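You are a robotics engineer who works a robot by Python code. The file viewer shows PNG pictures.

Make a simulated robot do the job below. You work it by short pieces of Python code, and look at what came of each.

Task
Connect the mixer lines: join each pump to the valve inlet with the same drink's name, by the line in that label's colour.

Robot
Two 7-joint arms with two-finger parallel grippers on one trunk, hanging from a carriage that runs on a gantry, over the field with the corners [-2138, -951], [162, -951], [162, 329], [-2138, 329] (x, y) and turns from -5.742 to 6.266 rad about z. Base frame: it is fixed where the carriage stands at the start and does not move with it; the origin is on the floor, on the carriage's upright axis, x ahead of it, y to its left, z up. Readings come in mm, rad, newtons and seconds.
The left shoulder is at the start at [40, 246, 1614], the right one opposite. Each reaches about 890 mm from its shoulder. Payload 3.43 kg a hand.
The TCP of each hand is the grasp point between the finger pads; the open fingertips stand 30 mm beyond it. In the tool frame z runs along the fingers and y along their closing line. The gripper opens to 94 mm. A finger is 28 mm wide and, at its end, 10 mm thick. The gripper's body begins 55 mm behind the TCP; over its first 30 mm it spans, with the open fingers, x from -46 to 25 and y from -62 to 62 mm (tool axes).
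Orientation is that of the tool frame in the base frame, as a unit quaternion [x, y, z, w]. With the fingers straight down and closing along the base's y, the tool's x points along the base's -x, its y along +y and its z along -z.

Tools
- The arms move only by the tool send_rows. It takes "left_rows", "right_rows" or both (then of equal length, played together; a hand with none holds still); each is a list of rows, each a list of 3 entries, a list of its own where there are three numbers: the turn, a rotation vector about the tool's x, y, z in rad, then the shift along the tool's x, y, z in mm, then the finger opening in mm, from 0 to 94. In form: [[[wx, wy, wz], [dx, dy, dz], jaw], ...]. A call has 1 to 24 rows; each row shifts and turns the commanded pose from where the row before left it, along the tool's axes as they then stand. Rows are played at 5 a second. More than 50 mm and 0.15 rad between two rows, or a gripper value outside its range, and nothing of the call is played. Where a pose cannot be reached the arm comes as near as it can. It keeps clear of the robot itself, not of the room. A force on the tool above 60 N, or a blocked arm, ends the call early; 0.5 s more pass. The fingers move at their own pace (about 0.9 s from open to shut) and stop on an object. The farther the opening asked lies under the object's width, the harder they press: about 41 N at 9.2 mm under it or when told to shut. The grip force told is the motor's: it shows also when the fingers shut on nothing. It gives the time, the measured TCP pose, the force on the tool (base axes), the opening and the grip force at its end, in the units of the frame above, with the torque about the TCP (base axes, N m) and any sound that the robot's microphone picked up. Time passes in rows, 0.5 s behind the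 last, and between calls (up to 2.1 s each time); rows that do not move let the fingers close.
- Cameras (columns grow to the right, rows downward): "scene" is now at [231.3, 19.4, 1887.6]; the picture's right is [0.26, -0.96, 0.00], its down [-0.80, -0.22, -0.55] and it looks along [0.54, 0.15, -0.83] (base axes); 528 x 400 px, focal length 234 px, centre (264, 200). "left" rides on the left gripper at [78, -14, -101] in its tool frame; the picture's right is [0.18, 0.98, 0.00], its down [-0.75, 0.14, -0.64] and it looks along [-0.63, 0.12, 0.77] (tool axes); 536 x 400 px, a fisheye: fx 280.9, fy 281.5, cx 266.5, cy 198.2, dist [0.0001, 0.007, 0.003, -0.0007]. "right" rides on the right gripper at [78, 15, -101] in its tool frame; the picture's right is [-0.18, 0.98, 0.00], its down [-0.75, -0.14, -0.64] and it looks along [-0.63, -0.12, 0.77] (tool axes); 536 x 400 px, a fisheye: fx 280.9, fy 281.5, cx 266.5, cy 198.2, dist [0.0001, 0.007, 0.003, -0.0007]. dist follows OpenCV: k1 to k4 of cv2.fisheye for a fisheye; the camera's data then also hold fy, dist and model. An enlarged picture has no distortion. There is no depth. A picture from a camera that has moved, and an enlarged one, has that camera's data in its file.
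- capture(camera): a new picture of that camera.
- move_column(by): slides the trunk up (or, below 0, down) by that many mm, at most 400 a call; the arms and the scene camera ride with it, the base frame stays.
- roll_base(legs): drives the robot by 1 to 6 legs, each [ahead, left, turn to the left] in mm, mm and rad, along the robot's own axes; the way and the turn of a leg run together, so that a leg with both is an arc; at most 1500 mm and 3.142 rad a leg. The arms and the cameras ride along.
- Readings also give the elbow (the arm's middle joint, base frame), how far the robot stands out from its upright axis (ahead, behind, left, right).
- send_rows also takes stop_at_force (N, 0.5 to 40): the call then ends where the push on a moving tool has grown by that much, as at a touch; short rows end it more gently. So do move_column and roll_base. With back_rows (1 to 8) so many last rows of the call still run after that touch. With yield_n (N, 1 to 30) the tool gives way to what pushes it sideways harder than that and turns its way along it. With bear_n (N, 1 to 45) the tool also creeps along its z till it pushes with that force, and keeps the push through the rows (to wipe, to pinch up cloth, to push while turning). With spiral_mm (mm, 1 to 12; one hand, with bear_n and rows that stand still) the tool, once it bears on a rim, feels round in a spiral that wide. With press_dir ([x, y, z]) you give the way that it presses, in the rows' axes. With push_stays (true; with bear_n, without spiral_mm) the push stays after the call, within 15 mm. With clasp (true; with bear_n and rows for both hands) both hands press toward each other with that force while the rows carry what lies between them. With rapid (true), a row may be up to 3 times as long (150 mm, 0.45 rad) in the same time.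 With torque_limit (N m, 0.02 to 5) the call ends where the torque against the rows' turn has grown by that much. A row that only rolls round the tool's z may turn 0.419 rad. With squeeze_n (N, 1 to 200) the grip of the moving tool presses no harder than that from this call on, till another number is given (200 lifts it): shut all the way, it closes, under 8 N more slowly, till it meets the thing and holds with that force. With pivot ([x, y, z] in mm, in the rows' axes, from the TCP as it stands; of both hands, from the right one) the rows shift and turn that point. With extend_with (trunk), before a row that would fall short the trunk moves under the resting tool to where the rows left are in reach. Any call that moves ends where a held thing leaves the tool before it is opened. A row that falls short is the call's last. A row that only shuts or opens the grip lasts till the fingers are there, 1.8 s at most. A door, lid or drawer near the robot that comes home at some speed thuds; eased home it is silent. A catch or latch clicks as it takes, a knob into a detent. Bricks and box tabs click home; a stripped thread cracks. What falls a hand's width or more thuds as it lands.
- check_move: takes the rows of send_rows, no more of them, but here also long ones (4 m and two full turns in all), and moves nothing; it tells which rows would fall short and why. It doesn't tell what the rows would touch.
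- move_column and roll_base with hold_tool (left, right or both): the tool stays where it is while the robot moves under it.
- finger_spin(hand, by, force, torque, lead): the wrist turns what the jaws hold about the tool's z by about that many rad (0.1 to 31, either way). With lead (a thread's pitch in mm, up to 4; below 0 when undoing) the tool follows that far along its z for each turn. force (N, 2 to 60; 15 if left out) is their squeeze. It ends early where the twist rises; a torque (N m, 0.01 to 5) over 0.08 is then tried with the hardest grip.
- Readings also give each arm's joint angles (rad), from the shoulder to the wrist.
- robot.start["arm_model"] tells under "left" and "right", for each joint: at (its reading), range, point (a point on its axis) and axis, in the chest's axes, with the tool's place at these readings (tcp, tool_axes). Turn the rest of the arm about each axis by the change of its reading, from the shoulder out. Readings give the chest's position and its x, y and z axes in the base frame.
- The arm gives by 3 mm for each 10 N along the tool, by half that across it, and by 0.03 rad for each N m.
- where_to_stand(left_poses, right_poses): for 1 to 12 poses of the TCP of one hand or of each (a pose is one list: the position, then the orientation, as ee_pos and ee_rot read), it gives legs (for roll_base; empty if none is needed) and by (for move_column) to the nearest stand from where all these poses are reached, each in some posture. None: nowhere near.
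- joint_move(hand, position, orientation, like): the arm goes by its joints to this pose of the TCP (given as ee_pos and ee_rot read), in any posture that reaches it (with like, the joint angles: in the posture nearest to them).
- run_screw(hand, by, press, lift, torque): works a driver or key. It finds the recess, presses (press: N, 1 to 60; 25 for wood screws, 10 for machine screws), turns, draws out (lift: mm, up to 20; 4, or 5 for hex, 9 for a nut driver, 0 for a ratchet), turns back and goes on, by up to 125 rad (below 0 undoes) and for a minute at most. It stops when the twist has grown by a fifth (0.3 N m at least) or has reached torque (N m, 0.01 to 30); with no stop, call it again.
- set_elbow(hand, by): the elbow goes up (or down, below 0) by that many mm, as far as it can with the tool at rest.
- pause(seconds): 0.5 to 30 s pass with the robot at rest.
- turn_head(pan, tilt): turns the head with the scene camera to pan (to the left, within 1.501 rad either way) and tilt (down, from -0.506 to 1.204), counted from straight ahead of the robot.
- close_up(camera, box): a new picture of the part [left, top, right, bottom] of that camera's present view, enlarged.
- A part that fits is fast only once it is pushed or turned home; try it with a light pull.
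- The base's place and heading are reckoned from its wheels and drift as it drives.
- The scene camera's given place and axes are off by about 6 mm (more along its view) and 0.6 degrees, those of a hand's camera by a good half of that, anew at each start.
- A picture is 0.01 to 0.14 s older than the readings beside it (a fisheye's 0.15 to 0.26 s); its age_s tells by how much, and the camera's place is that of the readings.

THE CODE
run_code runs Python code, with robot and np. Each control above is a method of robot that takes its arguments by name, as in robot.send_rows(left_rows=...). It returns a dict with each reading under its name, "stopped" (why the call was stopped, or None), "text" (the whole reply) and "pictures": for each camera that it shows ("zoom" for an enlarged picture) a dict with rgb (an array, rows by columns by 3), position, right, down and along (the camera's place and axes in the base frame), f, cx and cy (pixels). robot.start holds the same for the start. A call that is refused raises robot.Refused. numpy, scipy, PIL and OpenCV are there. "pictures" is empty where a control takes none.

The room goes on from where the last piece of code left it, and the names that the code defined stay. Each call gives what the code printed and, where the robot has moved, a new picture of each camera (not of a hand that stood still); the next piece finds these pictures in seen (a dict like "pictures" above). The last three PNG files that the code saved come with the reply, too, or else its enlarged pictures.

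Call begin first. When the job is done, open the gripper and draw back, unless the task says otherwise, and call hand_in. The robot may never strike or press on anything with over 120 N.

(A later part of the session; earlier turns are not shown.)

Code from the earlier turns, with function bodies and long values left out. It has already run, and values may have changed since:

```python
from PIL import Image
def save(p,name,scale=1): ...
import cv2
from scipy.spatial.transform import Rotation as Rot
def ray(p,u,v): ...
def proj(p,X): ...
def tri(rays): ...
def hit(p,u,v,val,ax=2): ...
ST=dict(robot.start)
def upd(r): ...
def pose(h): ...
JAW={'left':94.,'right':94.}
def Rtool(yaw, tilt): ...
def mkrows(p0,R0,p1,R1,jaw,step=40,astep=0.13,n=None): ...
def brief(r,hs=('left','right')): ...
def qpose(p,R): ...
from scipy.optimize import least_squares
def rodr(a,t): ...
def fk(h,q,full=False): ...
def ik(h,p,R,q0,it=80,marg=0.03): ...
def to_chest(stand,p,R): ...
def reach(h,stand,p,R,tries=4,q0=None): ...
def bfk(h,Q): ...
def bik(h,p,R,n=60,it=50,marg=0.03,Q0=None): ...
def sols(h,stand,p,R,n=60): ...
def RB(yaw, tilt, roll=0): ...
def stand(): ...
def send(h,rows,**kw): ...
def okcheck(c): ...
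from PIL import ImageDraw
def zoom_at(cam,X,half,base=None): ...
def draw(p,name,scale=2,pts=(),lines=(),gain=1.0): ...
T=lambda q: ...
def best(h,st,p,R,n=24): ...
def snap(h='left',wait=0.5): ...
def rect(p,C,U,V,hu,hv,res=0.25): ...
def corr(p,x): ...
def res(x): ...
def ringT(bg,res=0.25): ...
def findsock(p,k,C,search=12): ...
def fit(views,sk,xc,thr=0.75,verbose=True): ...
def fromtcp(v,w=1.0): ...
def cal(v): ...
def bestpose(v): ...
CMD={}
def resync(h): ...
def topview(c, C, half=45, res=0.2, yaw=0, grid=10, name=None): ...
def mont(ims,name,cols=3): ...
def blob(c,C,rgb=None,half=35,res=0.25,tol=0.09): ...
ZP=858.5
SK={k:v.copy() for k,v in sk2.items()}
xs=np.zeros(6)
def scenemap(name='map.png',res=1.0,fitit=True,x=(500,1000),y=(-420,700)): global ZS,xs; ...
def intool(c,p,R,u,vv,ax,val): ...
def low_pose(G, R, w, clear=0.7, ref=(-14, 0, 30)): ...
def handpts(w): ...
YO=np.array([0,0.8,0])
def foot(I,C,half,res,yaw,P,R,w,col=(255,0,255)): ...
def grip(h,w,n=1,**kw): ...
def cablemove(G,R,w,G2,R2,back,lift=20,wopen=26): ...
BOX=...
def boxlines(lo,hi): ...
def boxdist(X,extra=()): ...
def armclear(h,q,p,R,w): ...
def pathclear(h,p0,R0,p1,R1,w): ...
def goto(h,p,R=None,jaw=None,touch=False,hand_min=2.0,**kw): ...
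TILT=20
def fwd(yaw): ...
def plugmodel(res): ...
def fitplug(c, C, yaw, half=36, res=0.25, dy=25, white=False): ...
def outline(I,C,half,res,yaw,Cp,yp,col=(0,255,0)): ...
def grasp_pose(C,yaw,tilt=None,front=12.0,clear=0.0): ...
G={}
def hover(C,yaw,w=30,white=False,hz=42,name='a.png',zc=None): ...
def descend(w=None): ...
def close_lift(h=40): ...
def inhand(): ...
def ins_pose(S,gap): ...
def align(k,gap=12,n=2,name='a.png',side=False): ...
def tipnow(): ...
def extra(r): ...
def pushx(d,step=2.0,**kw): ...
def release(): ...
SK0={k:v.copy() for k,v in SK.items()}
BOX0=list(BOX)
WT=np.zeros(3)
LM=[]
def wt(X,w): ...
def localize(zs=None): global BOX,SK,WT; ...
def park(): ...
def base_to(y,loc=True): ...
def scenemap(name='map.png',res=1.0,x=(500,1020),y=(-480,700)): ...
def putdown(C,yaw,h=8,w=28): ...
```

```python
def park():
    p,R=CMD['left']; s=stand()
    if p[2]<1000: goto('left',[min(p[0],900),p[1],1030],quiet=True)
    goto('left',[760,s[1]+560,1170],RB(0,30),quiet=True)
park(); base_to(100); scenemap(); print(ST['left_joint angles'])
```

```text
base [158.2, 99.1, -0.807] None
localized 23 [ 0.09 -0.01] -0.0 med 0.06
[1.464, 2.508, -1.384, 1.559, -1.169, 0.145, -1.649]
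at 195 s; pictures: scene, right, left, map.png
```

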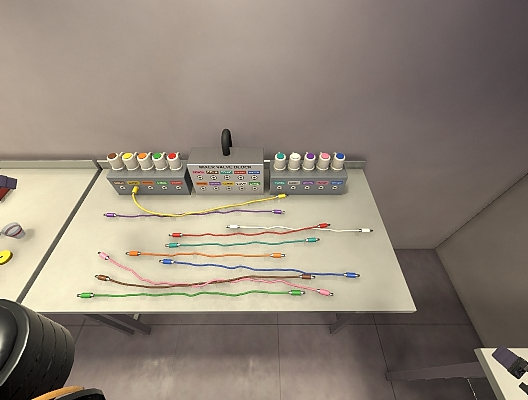

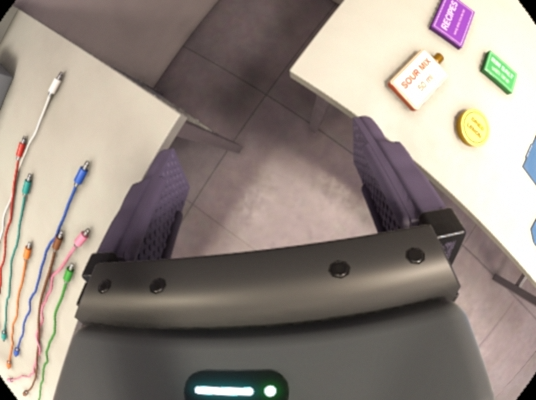

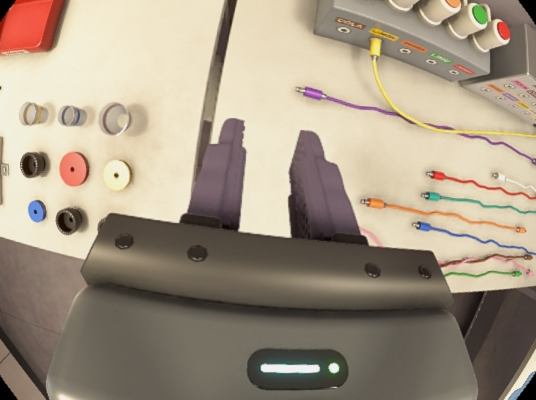

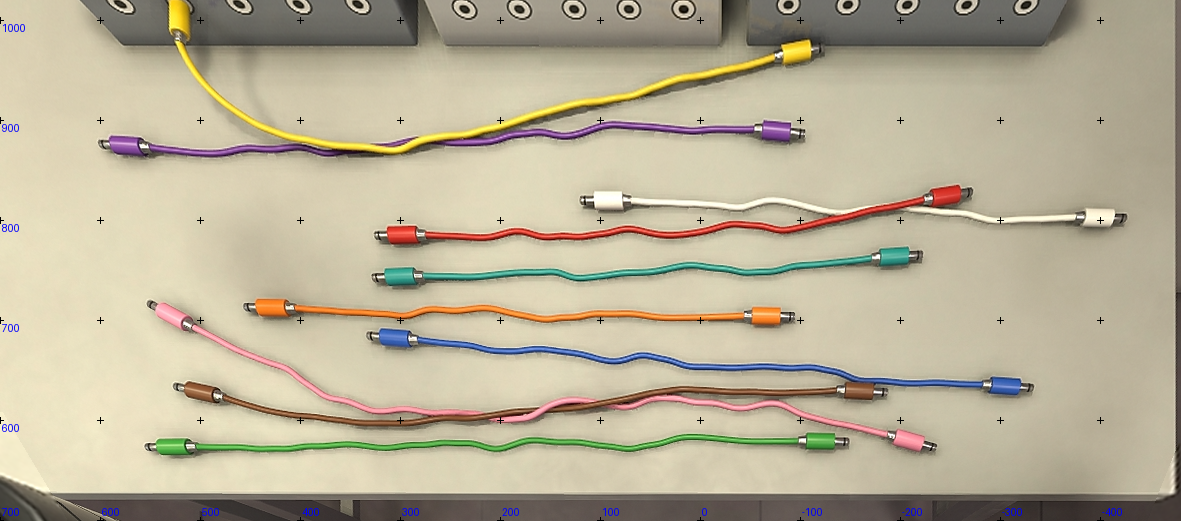

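```python
base_to(180)
hover([876,573],85,w=28)
```

```text
base [158.8, 180.3, -0.806] None
localized 23 [-0.11 -0.08] 0.0 med 0.06
plug [872.4  570.83 858.5 ] 86.4 score 7.55
at 201 s; pictures: scene, right, left, a.png
```

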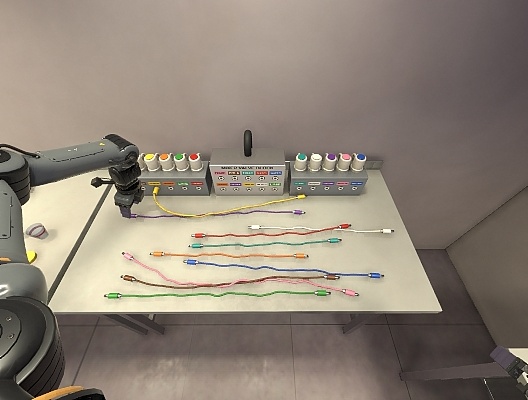

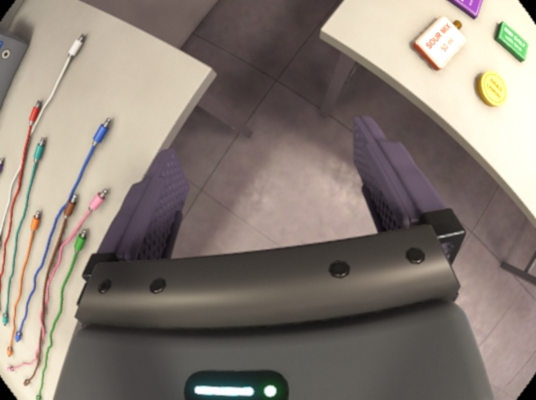

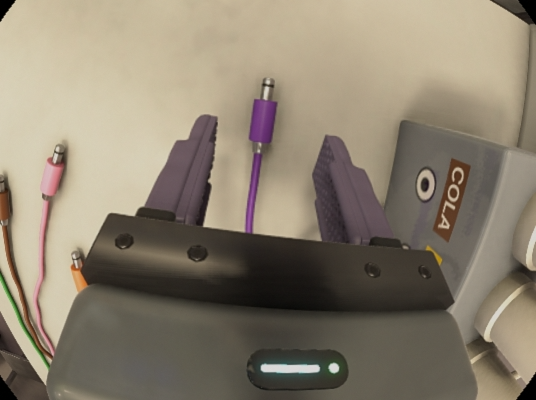

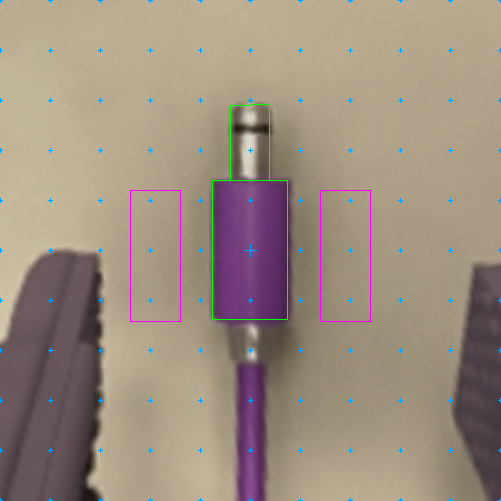

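```python
def look(name='a.png',box=None,C=None,half=150,s=1.7):
    b=robot.capture(camera='scene')['pictures']['scene']
    z=zoom_at('scene',C if C is not None else [830,stand()[1]+20,860],half,b); save(z,name,s)
descend(28); close_lift(10); inhand()
goto('left',[780,545,900],RB(105,TILT),step=25)
goto('left',[780,500,1000],RB(90,TILT),step=25)
look(C=[830,200,880])
```

```text
grip 28.2 0.1 F [-0.2  1.  -0.4] 
at grasp: err [0.02 0.21 0.04] F [-0.4  0.4  0.7]
grip 13.7 41.0 F [0.5 0.3 1. ] 
left at [868.9 559.6 892.9] err [-1.1  -0.3  -0.48] ang 0.31 F [ 0.   1.  -0.3] w 13.7
left at [782.  544.8 900.7] err [ 2.  -0.2  0.7] ang 0.13 F [-0.2  0.1  0.2] w 13.7
left at [ 780.8  501.6 1000.9] err [0.8 1.6 0.9] ang 0.09 F [ 0.6  0.7 -0.7] w 13.7
at 210 s; pictures: scene, left, a.png
```

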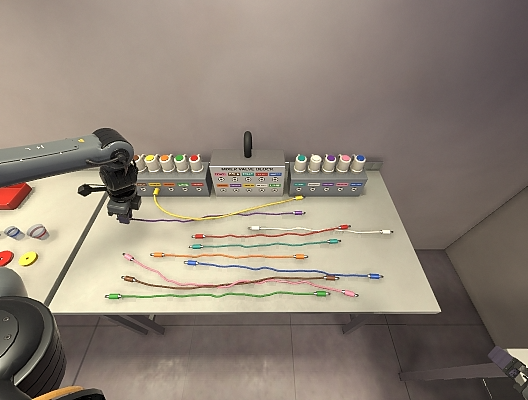

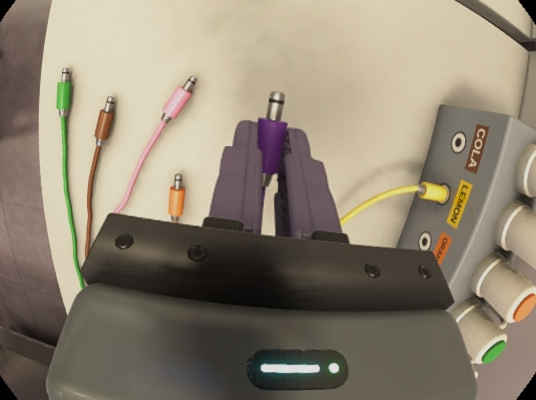

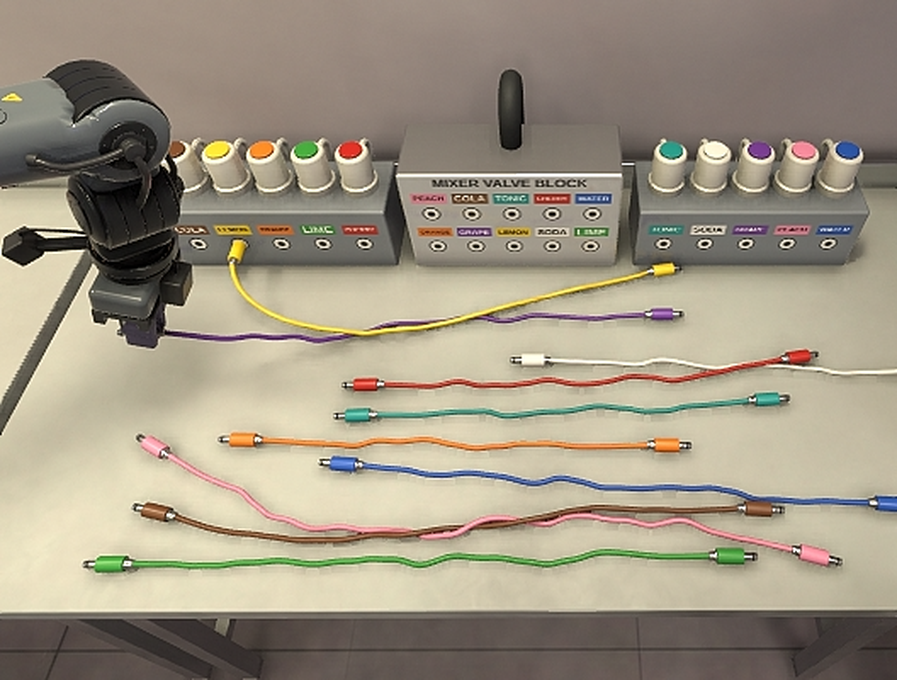

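```python
goto('left',[740,420,1130],RB(80,TILT),step=25)
look(C=[830,200,900])
```

```text
left at [ 737.9  421.3 1131.1] err [-2.1  1.3  1.1] ang 0.23 F [-0.5  0.6 -0.7] w 13.7
at 212 s; pictures: scene, left, a.png
```

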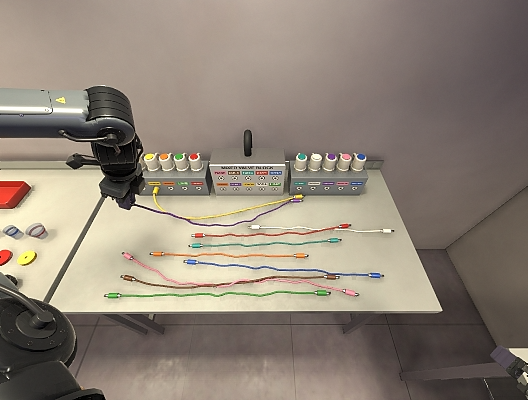

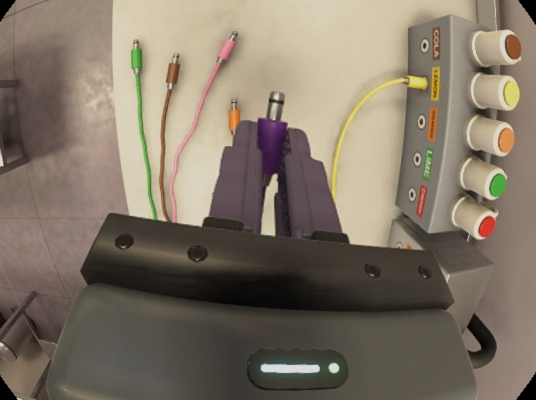

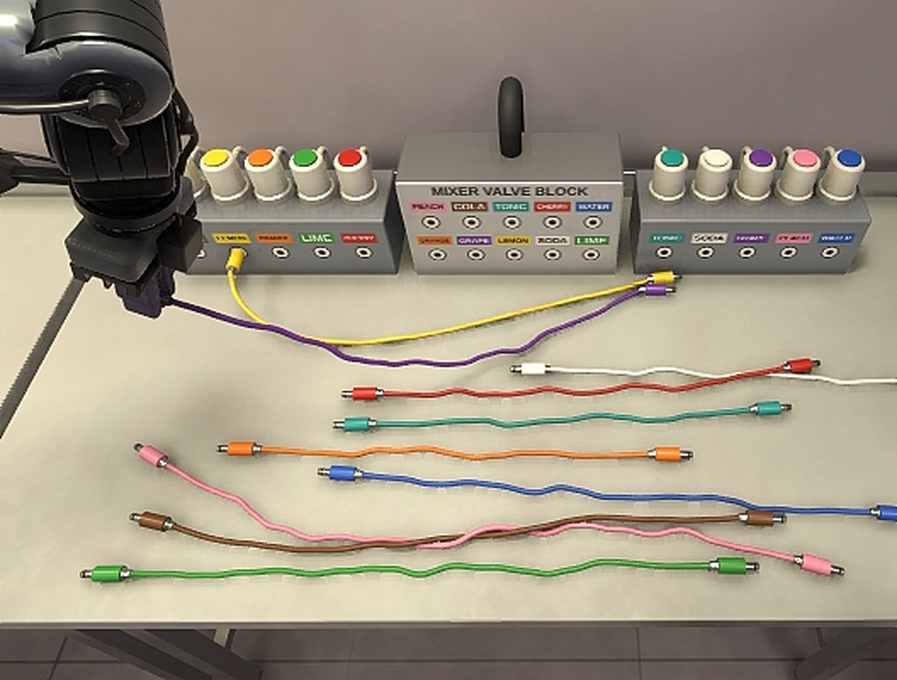

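```python
goto('left',[720,260,1100],RB(65,TILT),step=25)
look('a.png',C=[830,50,900],s=1.4)
goto('left',[790,190,1020],RB(30,TILT),step=25)
look('b.png',C=[830,50,900],s=1.4)
```

```text
left at [ 719.6  258.7 1102.1] err [-0.4 -1.3  2.1] ang 0.34 F [ 0.4 -0.1  0.7] w 13.7
left at [ 790.3  189.5 1019.9] err [ 0.3 -0.5 -0.1] ang 0.43 F [-0.3 -0.6  0.4] w 13.7
at 217 s; pictures: scene, left, a.png, b.png
```

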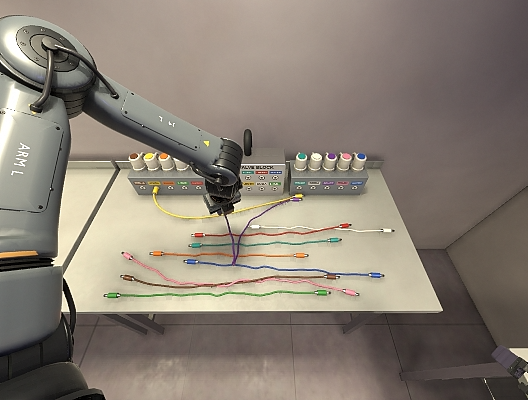

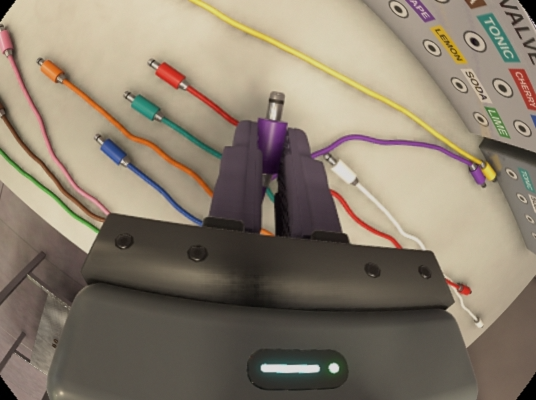

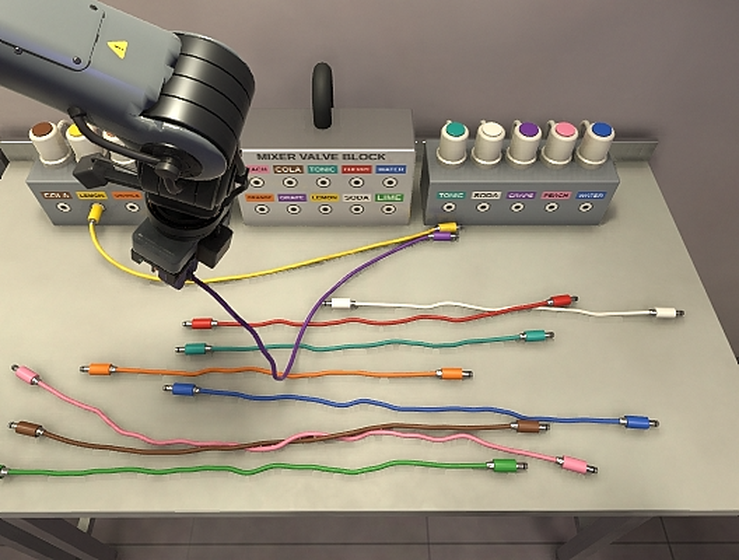

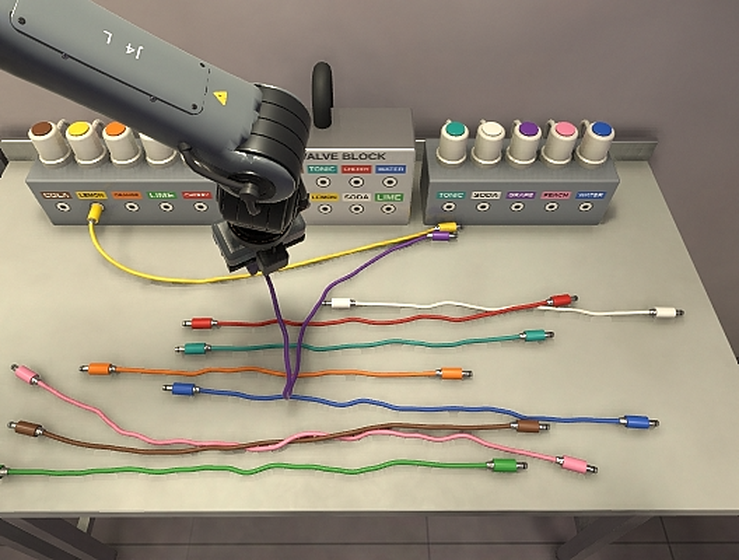

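```python
def standoff(k,gap=45):
    P,R=ins_pose(SK[k],gap); goto('left',P,R,step=20,quiet=True)
    v=snap(); c=cal(v); f=findsock(c,k,SK[k],search=10)
    if f and f[1]>0.75:
        X=hit(c,*f[0],SK[k][2]); print('socket seen: dx,dy',(X-SK[k])[:2],'score',round(f[1],2)); G['S']=SK[k]+0.7*(X-SK[k])
    else: print('socket not seen',f); G['S']=SK[k].copy()
    p,R=bestpose(v); Cw=p+R.apply(G['Ct'])
    outline(topview(c,Cw+[25,0,0],half=55,res=0.22,yaw=0),Cw+[25,0,0],55,0.22,0,Cw,np.degrees(R.apply(G['ax'])[1])).save('b.png')
k='Vgrape'
goto('left',[850,280,960],RB(20,TILT),step=25)
goto('left',[880,200,935],RB(0,TILT),step=20)
standoff(k)
look('a.png',C=[830,50,900],s=1.4)
```

```text
left at [850.5 280.2 957.9] err [ 0.5  0.2 -2.1] ang 0.37 F [-0.1  0.6  0.8] w 13.7
left at [880.5 201.7 934.7] err [ 0.5  1.7 -0.3] ang 0.3 F [-0.5  0.3 -0.4] w 13.7
socket seen: dx,dy [0.38 0.42] score 0.91
at 223 s; pictures: scene, left, b.png, a.png
```

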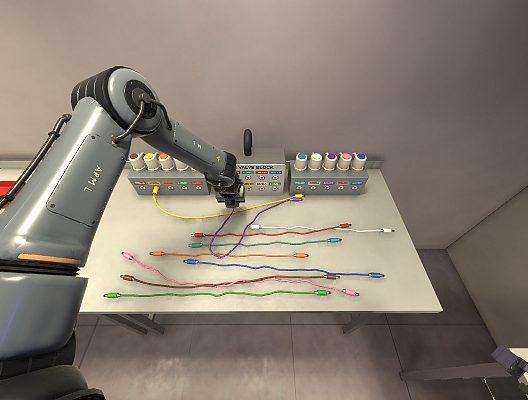

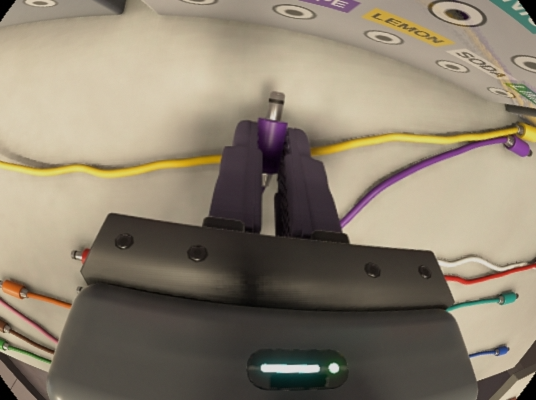

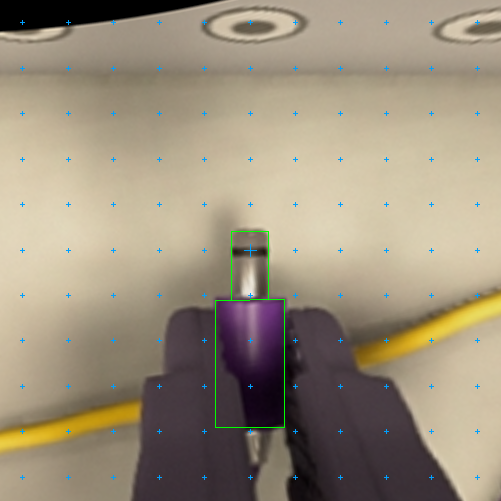

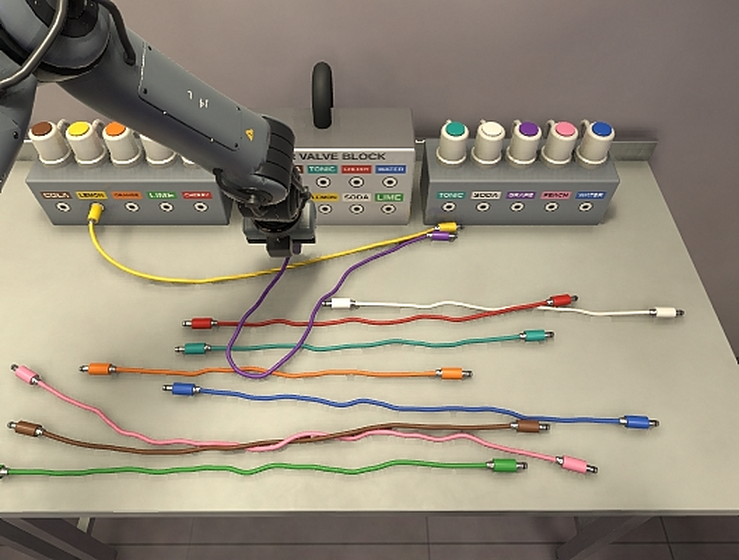

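```python
DONE={'Plemon':'yellow'}
def fine(gap=9):
    S=G['S']; P,R0=ins_pose(S,gap); goto('left',P,R0,step=12,quiet=True); E=[]
    for it in range(3):
        v=snap(); p,R=bestpose(v); e=S-[gap,0,0.2]-(p+R.apply(G['tip'])); E.append(e[1:].round(1))
        if it==2 or (abs(e[1])<0.6 and abs(e[2])<0.6): break
        goto('left',CMD['left'][0]+(0.7 if it==0 else 0.5)*e,CMD['left'][1]*Rot.from_rotvec(0.5*(R.inv()*R0).as_rotvec()),K=0,quiet=True)
    print('fine',E)
def pushx(d,step=2.0,dz=0,dy=0,**kw):
    p0,R0=CMD['left']; rows=mkrows(p0,R0,p0+[d,dy,dz],R0,JAW['left'],step=step)
    r=send('left',rows,**kw)
    if r.get('stopped') or kw.get('bear_n'): resync('left')
    else: CMD['left']=(p0+[d,dy,dz],R0)
    hs=[l for l in extra(r) if 'heard' in l]+([r['stopped'][:60]] if r.get('stopped') else [])
    r['depth']=(tipnow()-G['S'])[0]; r['snap']='snap' in r['text']
    print('depth',tipnow()-G['S'],'F',np.array(r['left_contact_force']),'w',r['left_gripper_width'],hs); return r
def insert(k,colour):
    P,R=ins_pose(G['S'],-15); cl=armclear('left',np.array(ST['left_joint angles']),P,R,15); H=P+R.apply(handpts(27)); print('clear at home',np.round(cl,1),'camera',boxdist(H[-6:]).min().round(1))
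    fine()
    r=pushx(18,stop_at_force=7); snapd=r['snap']
    if r['depth']<4: print('NOT IN'); return False
    for it in range(3):
        if snapd: break
        F=np.array(r['left_contact_force']); 
        r=pushx(15+3.5-(CMD['left'][0]+CMD['left'][1].apply(G['tip'])-G['S'])[0]+it*1.5,step=1,dy=float(np.clip(0.12*F[1],-.6,.6)),stop_at_force=22); snapd=r['snap']
    if not snapd: print('NO SNAP'); return False
    d0=r['depth']; over=(CMD['left'][0]+CMD['left'][1].apply(G['tip'])-G['S'])[0]-d0
    if r['left_contact_force'][0]>-4: r=pushx(2,step=1); d0=r['depth']
    r=pushx(r['left_contact_force'][0]*0.39-1.8,step=1)
    ok=r['left_contact_force'][0]>1.5 and r['depth']>d0-1.3
    if not ok:
        r=pushx(-1.2,step=1); ok=r['left_contact_force'][0]>1.5 and r['depth']>d0-1.5
    if not ok: print('PULL TEST DOUBTFUL'); return False
    pushx(max(0.5,r['left_contact_force'][0]*0.33),step=1); release(); DONE[k]=colour
    v=snap(); z=zoom_at('left',G['S']-[15,0,0],70,v); save(z,'b.png',0.8); print('DONE',k,len(DONE)); return True
if insert(k,'purple'): park(); upd(robot.pause(seconds=0.5)); scenemap()
```

```text
clear at home [30.1  1.2 36.5] camera 16.3
Traceback (most recent call last):
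  File "code53", line 20, in insert
    fine()
    ~~~~^^
  File "code53", line 4, in fine
    S=G['S']; P,R0=ins_pose(S,gap); goto('left',P,R0,step=12,quiet=True); E=[]
                                    ~~~~^^^^^^^^^^^^^^^^^^^^^^^^^^^^^^^^
  File "code36", line 28, in goto
    r=_goto0(h,p,R,jaw,**kw); F=np.linalg.norm(r[h+'_contact_force'])
  File "code24", line 17, in goto
    raise RuntimeError('check: '+c['text'])
RuntimeError: check: left hand would fall short: row 2, 3, 4 (row 2: joint 1, 2 at its end (1 is at the shoulder); short by 10.0 mm and 0.0 rad; another posture of the arm reaches the last pose; with extend_with the robot looks for a place from which the rows are in reach)
at 225 s; pictures: scene
```

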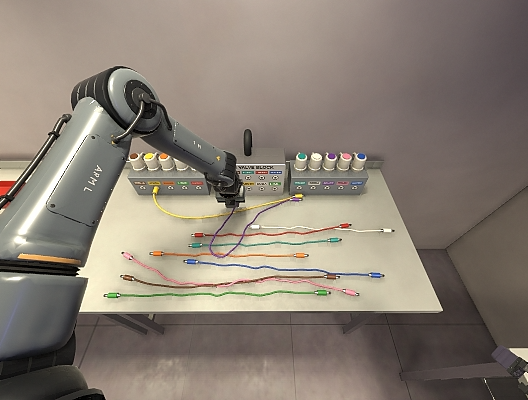

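```python
print(ST['left_joint angles'],ST['left_elbow'])
p,R=pose('left'); Q,mg,El=sols('left',stand(),p,R,n=100)
for i in range(0,len(Q),5): print(Q[i],round(mg[i],2),El[i])
```

```text
[-1.157, 2.452, 0.113, 1.548, -0.41, -0.014, 0.059] [691.4, 289.9, 1411.7]
[ 0.26  0.28  0.48  1.52 -0.68 -1.53 -2.18] 0.47 [ 149.15  354.   -303.68]
[ 1.22  1.16 -1.59  1.46 -1.04 -0.41 -0.53] 0.42 [195.18 543.56 -57.04]
[ 1.66  1.08 -2.24  1.49 -0.87 -0.25 -0.35] 0.33 [222.74 533.17  -3.22]
[ 1.7  -0.05  2.32  1.54  0.57 -0.08  0.87] 0.25 [379.34 253.31  23.62]
[ 1.72 -0.03  2.35  1.54  0.54 -0.06  0.84] 0.22 [378.72 258.82  29.42]
[ 1.06 -0.25  1.35  1.42  1.18 -0.58  1.46] 0.15 [ 336.84  193.13 -157.56]
[ 1.78  0.03  2.45  1.55  0.44 -0.03  0.76] 0.12 [375.68 277.03  46.11]
[ 1.8   1.   -2.49  1.51 -0.77 -0.18 -0.26] 0.08 [238.39 521.81  20.93]
[ 1.82  0.99 -2.51  1.51 -0.75 -0.17 -0.25] 0.05 [240.44 520.09  23.8 ]
[ 0.58  0.02  0.53  1.35  1.42 -1.2   1.96] 0.04 [ 248.23  267.54 -268.21]
[ 0.28  0.24  0.27  1.52  0.67 -1.53  2.97] 0.03 [ 158.65  333.23 -306.76]
[ 0.28  0.24  0.27  1.52  0.67 -1.54  2.97] 0.03 [ 158.5   333.26 -306.81]
at 225 s; pictures: none, as the robot has not moved
```

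```python
goto('left',CMD['left'][0]+[-25,0,15],quiet=True)
th=ST['robot x, y, heading'][2]; d=rodr([0,0,1],th).T@np.array([0,-170,0])
r=upd(robot.roll_base(legs=[[float(d[0]),float(d[1]),0.]],hold_tool='left')); brief(r,['left']); print(r['left_joint angles'],r['robot x, y, heading'])
resync('left'); resync('right')
P,R=ins_pose(SK[k],-18); p0,R0=CMD['left']; print(robot.check_move(left_rows=mkrows(p0,R0,P,R,0,step=10))['text'])
```

```text
left [867.9 174.1 936.4] F [-0.8 -0.3 -0.4] T [ 0.01  0.   -0.01] w 13.7 g 40.5
[-0.707, 2.082, -0.3, 1.768, -0.356, -0.129, -0.316] [156.0, 14.2, -0.801]
every row is in reach
at 232 s; pictures: scene, right, left
```

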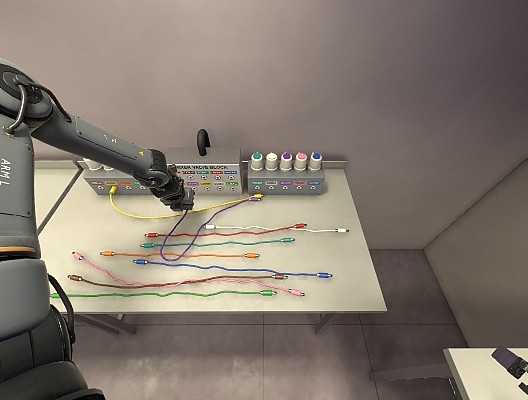

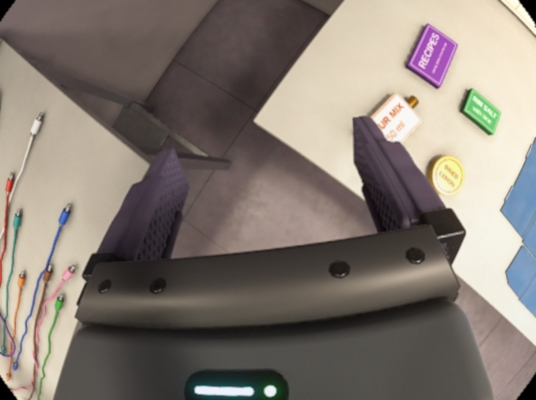

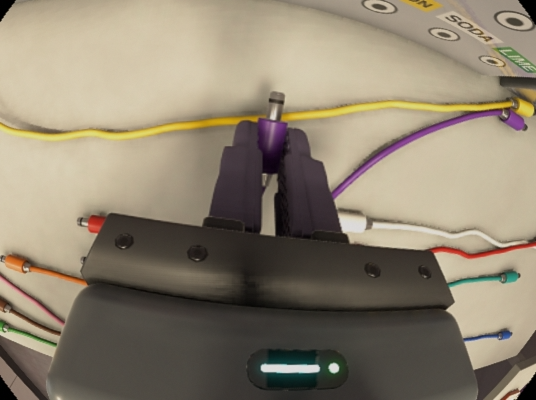

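```python
localize(); standoff(k)
if insert(k,'purple'): park(); upd(robot.pause(seconds=0.5)); scenemap()
```

```text
localized 19 [ 0.17 -0.26] 0.0 med 0.07
socket not seen (array([291.48,   7.48]), 0.5110131502151489, array([977.39, 170.53, 897.2 ]))
clear at home [30.4  1.5 36.5] camera 16.3
fine [array([ 1.1, -0.5]), array([-0.1,  0.9]), array([-0.1,  0.9])]
depth [ 7.57 -0.47 -0.07] F [-3.6  1.4  0.7] w 13.7 []
depth [14.48  0.37 -0.63] F [-8.   1.7  4. ] w 13.7 ['heard: snap']
depth [14.47  0.5  -0.67] F [-0.4  1.4 -0.9] w 13.7 []
depth [14.42  0.3  -0.69] F [ 5.1  1.3 -2.9] w 13.7 []
depth [14.42  0.24 -0.59] F [-0.7 -0.1  1.1] w 13.7 []
grip 26.7 0.1 F [-0.5  0.5  0.8] 
DONE Vgrape 2
at 256 s; pictures: scene, left, b.png, map.png
```

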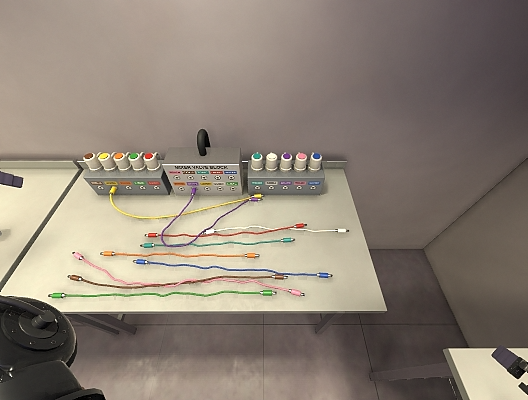

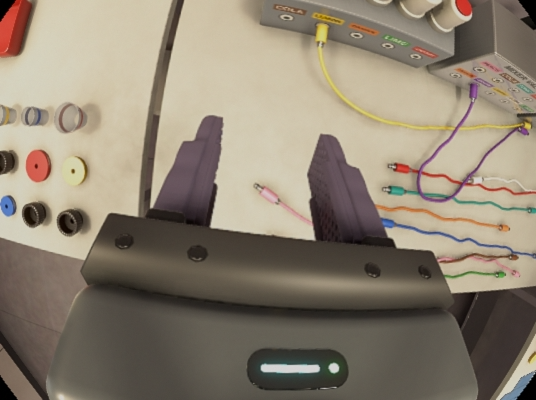

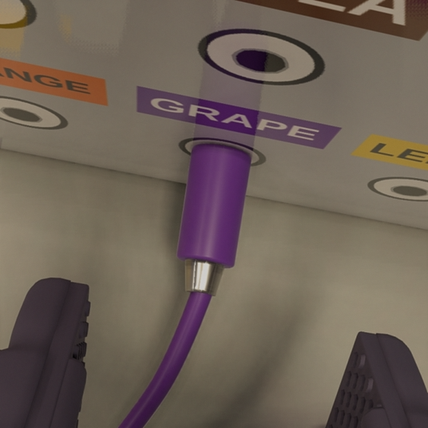

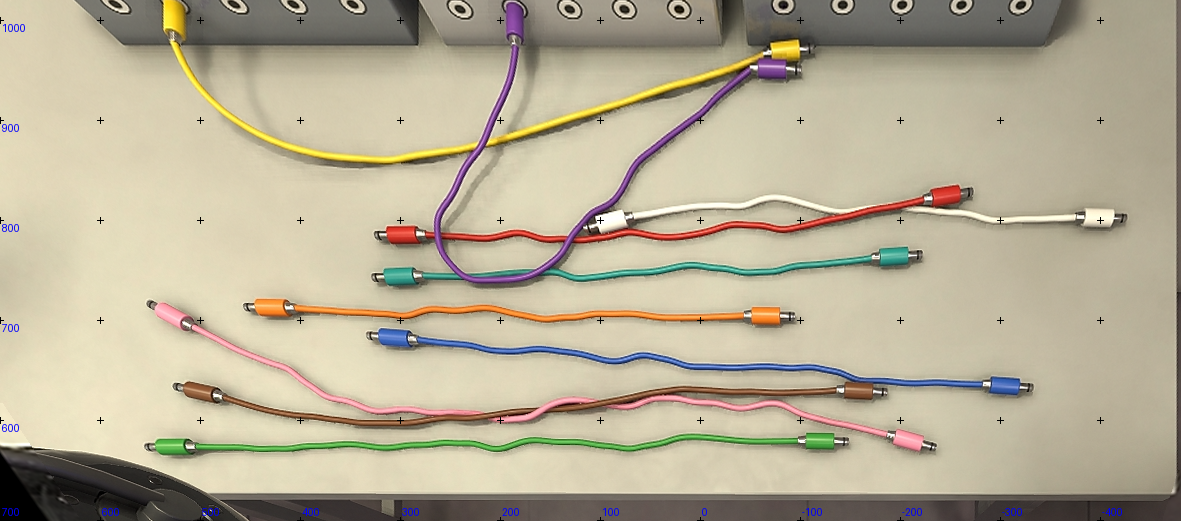

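```python
def unpark(y=None):
    s=stand(); P=np.array([800,s[1]+200 if y is None else y,1080.]); R=RB(0,TILT)
    if ST['left_joint angles'][0]>0.3:
        q=ST['left_joint angles']
        if q[1]<1.35: return
    q,mg=best('left',s,P,R); Q,m,El=sols('left',s,P,R,n=80); c=[(abs(x[2]+1.7)+abs(x[0]-1.4),i) for i,x in enumerate(Q) if x[0]>0.6 and x[2]<-1]
    like=Q[min(c)[1]]
    for t in range(2):
        r=upd(robot.joint_move(hand='left',position=list(map(float,P)),orientation=list(map(float,R.as_quat())),like=list(map(float,like)))); resync('left')
        if r['left_joint angles'][0]>0.3: break
    print('posture',r['left_joint angles'],r['stopped'])
base_to(-220); unpark(0)
R=RB(-50,30); Gc=[917,-12]; P=low_pose(Gc,R,18)
goto('left',P+[-15,12,50],R,jaw=50)
v1=snap(); C=[Gc[0],Gc[1],854]
foot(topview(cal(v1),C,half=70,res=0.25),C,70,0.25,0,P,R,18).save('a.png')
```

```text
base [163.1, -223.7, -0.801] None
localized 23 [ 0.28 -0.74] -0.01 med 0.09
posture [1.337, 1.972, -1.414, 2.093, -1.264, -0.232, -0.656] None
left at [898.9   2.7 933.1] err [-1.25  0.5  -0.88] ang 0.35 F [-0.3 -0.2  0.5] w 50.2
at 264 s; pictures: scene, right, left, a.png
```

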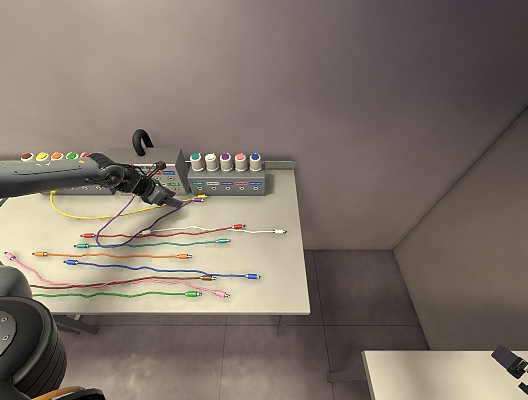

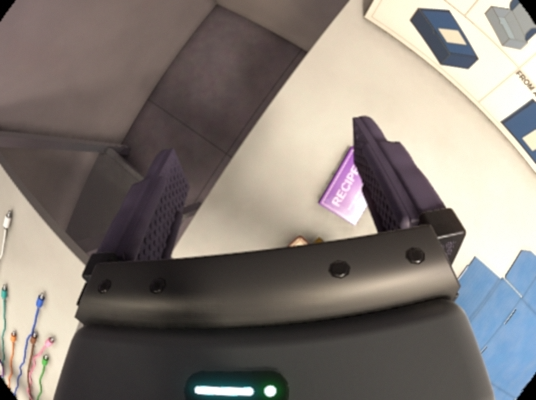

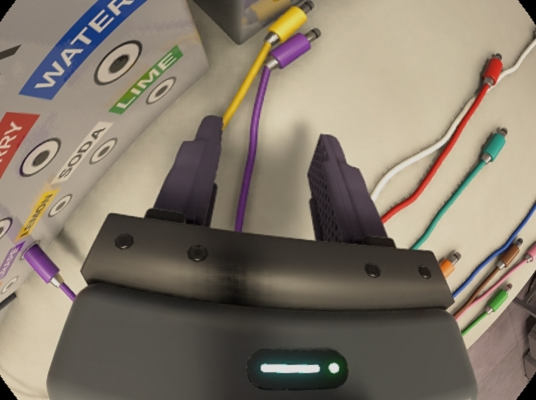

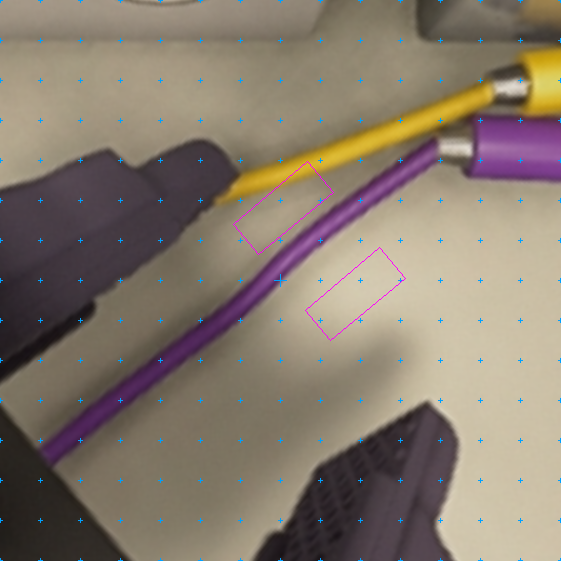

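```python
def cablegrab(Gc,R,w,dz=0):
    P=low_pose(Gc,R,w)+[0,0,dz]-R.apply(YO)
    grip('left',w,n=2,squeeze_n=200)
    goto('left',P+[0,0,22],R,quiet=True)
    r=goto('left',P,R,step=6,stop_at_force=4,touch=True)
    r=grip('left',0,squeeze_n=20)
    if r['left_gripper_width']<2: print('MISSED'); grip('left',w,squeeze_n=200); goto('left',P+[-10,0,40],R); return False
    goto('left',P+[-10,0,25],R,step=15,quiet=True); return True
def cabledrop(G2,R2,w=20,clear=2.5):
    P2=low_pose(G2,R2,w,clear=clear)
    goto('left',P2+[0,0,20],R2,step=25,quiet=True); goto('left',P2,R2,step=8,stop_at_force=4,touch=True)
    grip('left',w,n=3,squeeze_n=200); goto('left',P2+[-5,0,70],R2,quiet=True)
if cablegrab([914,-5.5],R,18):
    goto('left',[870,-60,1000],RB(-70,25),step=20)
    goto('left',[880,-260,980],RB(-85,25),step=20)
    look('a.png',C=[830,-50,900],s=1.5)
```

```text
grip 18.2 0.1 F [ 0.1  0.4 -0.7] 
left at [911.3  -2.  884.4] err [-1.46  0.78  0.42] ang 0.34 F [-0.6  0.2  0.2] w 18.2
grip 4.6 38.6 F [-1.3  0.3  0.4] 
left at [ 869.2  -58.6 1001.5] err [-0.8  1.4  1.5] ang 0.48 F [ 0.2  0.  -0.4] w 5.0
left at [ 878.8 -260.   979.7] err [-1.2  0.  -0.3] ang 0.34 F [-0.7 -0.4 -1. ] w 5.0
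at 274 s; pictures: scene, left, a.png
```

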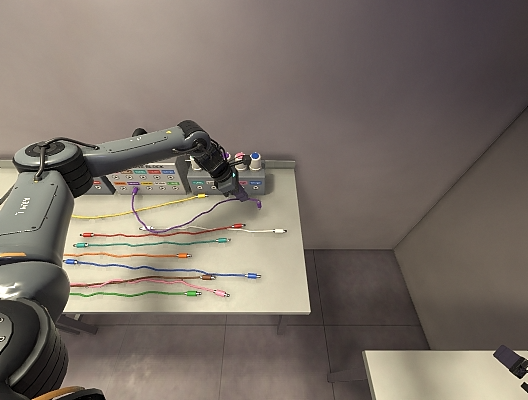

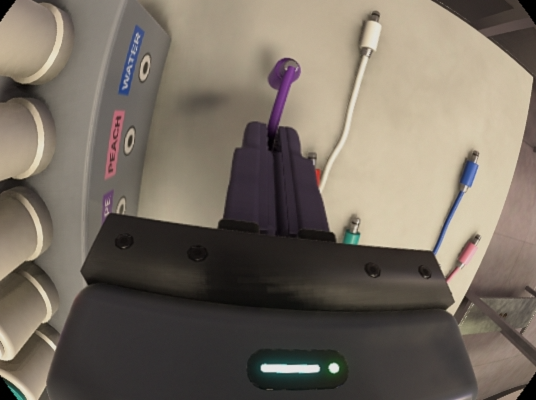

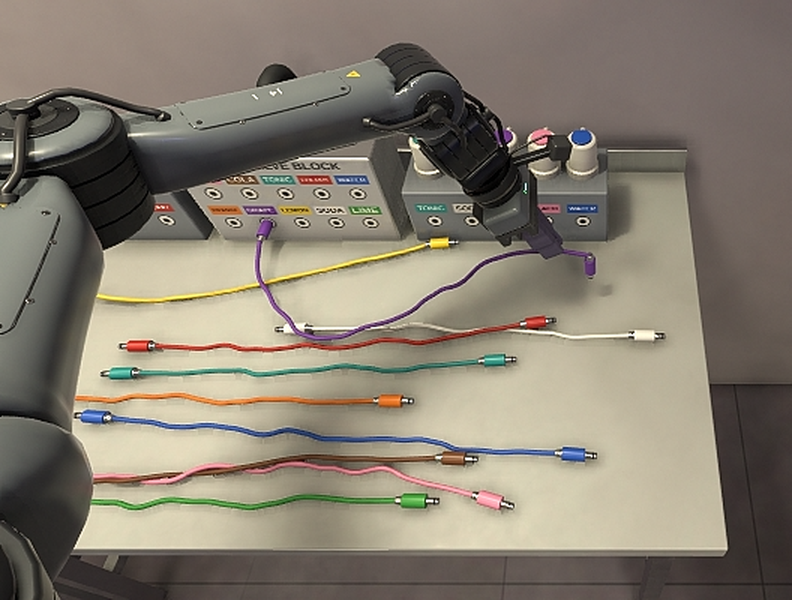

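```python
goto('left',[880,-345,962],RB(-85,25),step=15)
goto('left',[880,-322,915],RB(-85,25),step=8)
cabledrop([880,-305],RB(-85,25))
look('a.png',C=[830,-100,900],s=1.5)
```

```text
left at [ 878.9 -346.4  961.1] err [-1.1 -1.4 -0.9] ang 0.06 F [ 0.3  0.  -0.6] w 5.0
left at [ 879.4 -321.5  913.9] err [-0.6  0.5 -1.1] ang 0.11 F [0.4 0.2 0.4] w 5.0
left at [ 879.6 -305.5  885.8] err [-0.4  -0.49 -0.11] ang 0.21 F [ 0.2 -0.7  0.3] w 5.0
grip 19.9 0.1 F [-0.2 -0.1 -0.8]
at 284 s; pictures: scene, left, a.png
```

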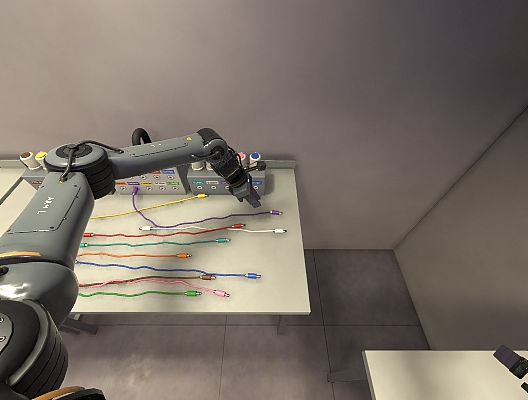

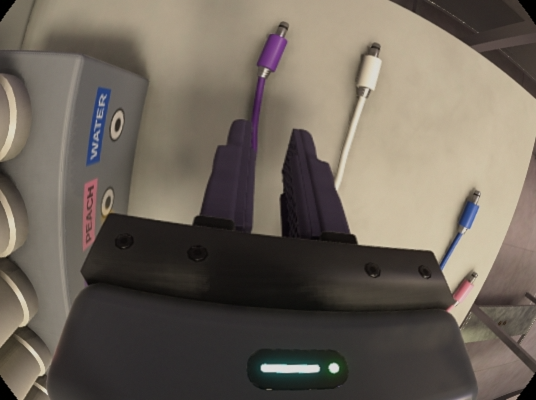

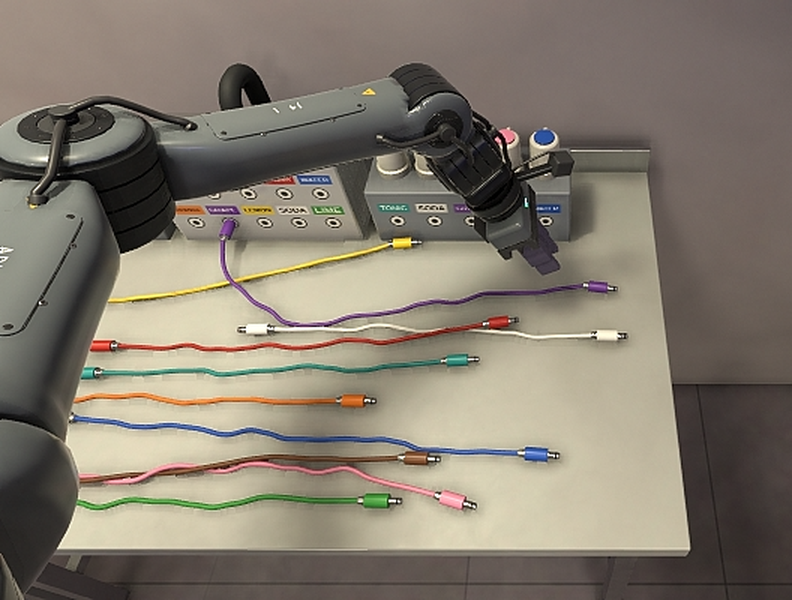

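```python
R=RB(-62,40); Gc=[940,10]; P=low_pose(Gc,R,16)
goto('left',[850,-150,1010],RB(-70,30),jaw=50,quiet=True)
goto('left',P+[-35,15,50],R)
v1=snap(); C=[Gc[0],Gc[1],854]
foot(topview(cal(v1),C,half=90,res=0.3),C,90,0.3,0,P,R,16).save('a.png')
```

```text
left at [900.7  30.4 933.5] err [-0.28 -2.16  0.52] ang 0.36 F [ 1.3 -0.6  0.1] w 50.0
at 288 s; pictures: scene, left, a.png
```

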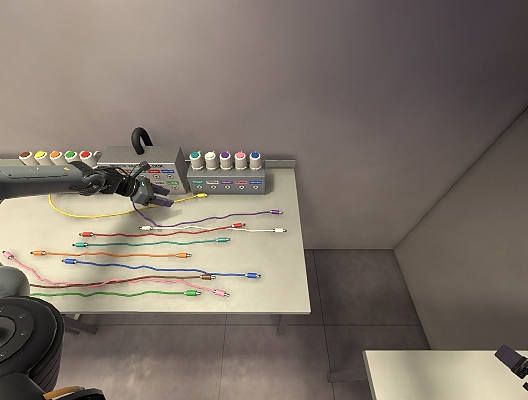

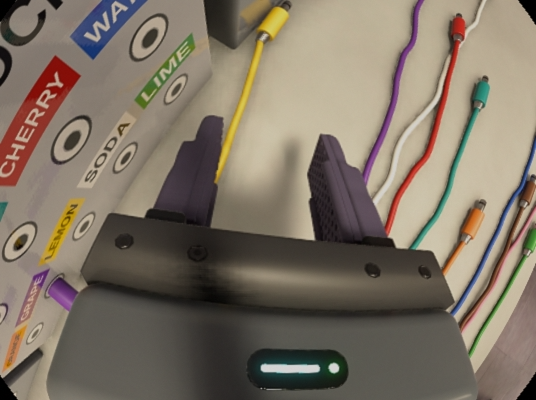

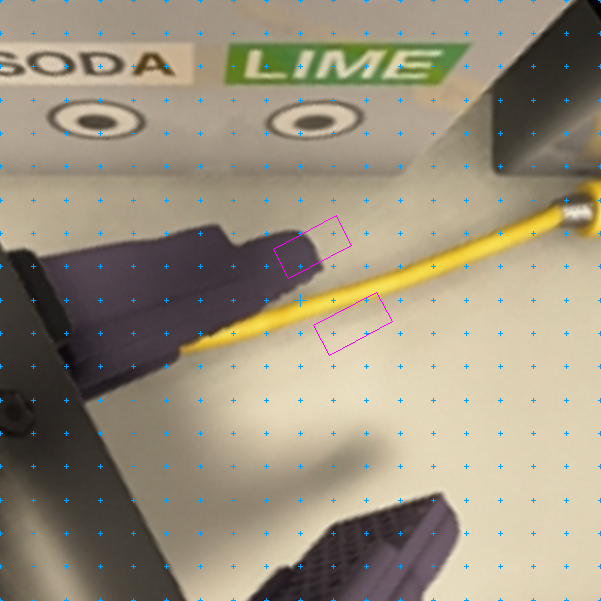

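```python
R=RB(-65,38); P=low_pose([937,10],R,16); print((P+R.apply(handpts(16)))[:,0].max())
goto('left',P+[-15,5,40],R,jaw=16,quiet=True)
if cablegrab([937,10],R,16):
    cabledrop([892,12],RB(-90,25))
    look('b.png',C=[830,0,900],s=1.3)
```

```text
970.4684161382486
grip 16.2 0.0 F [ 0.1 -0.6  0.6] 
left at [934.6  17.2 881.9] err [ 0.02  0.12 -1.36] ang 0.31 F [-0.1 -0.5  0.2] w 16.2
grip 5.1 21.7 F [ 0.3  0.3 -0.8] 
left at [892.6  11.2 884.9] err [ 0.6  -0.79 -1.01] ang 0.34 F [-0.2  0.6  0.2] w 5.1
grip 20.6 0.0 F [-0.5  0.3 -0.5]
at 299 s; pictures: scene, left, b.png
```

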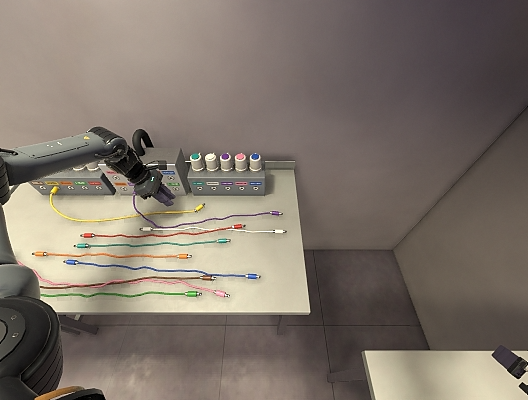

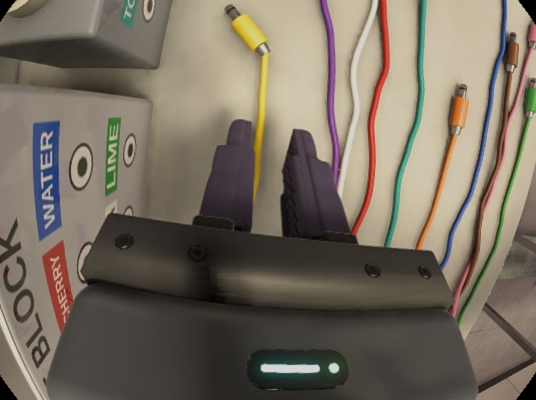

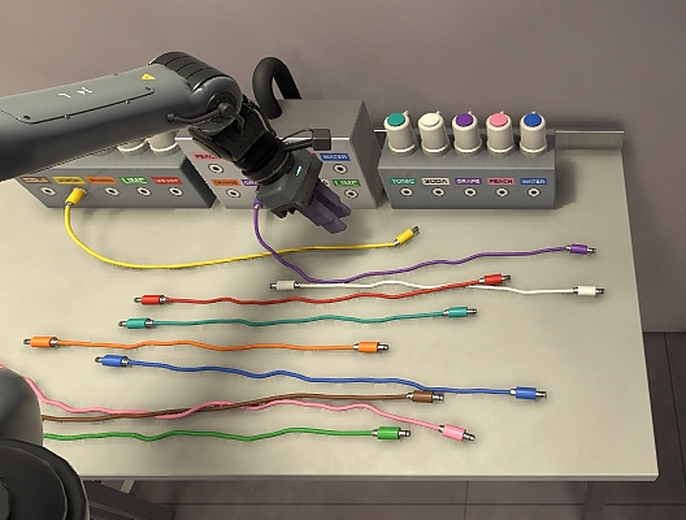

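```python
def frompix(c,ctr,tip):
    C=hit(c,*ctr,ZP); T=hit(c,*tip,ZP); return C[:2],float(np.degrees(np.arctan2(*(T-C)[1::-1])))
c=cal(snap()); C,yaw=frompix(c,(249,33),(229,8)); print(C,yaw)
hover(C,yaw,w=28)
```

```text
[908.16 -84.67] -45.30423967739253
plug [909.46 -84.39 858.5 ] -44.7 score 6.47
at 303 s; pictures: scene, left, a.png
```

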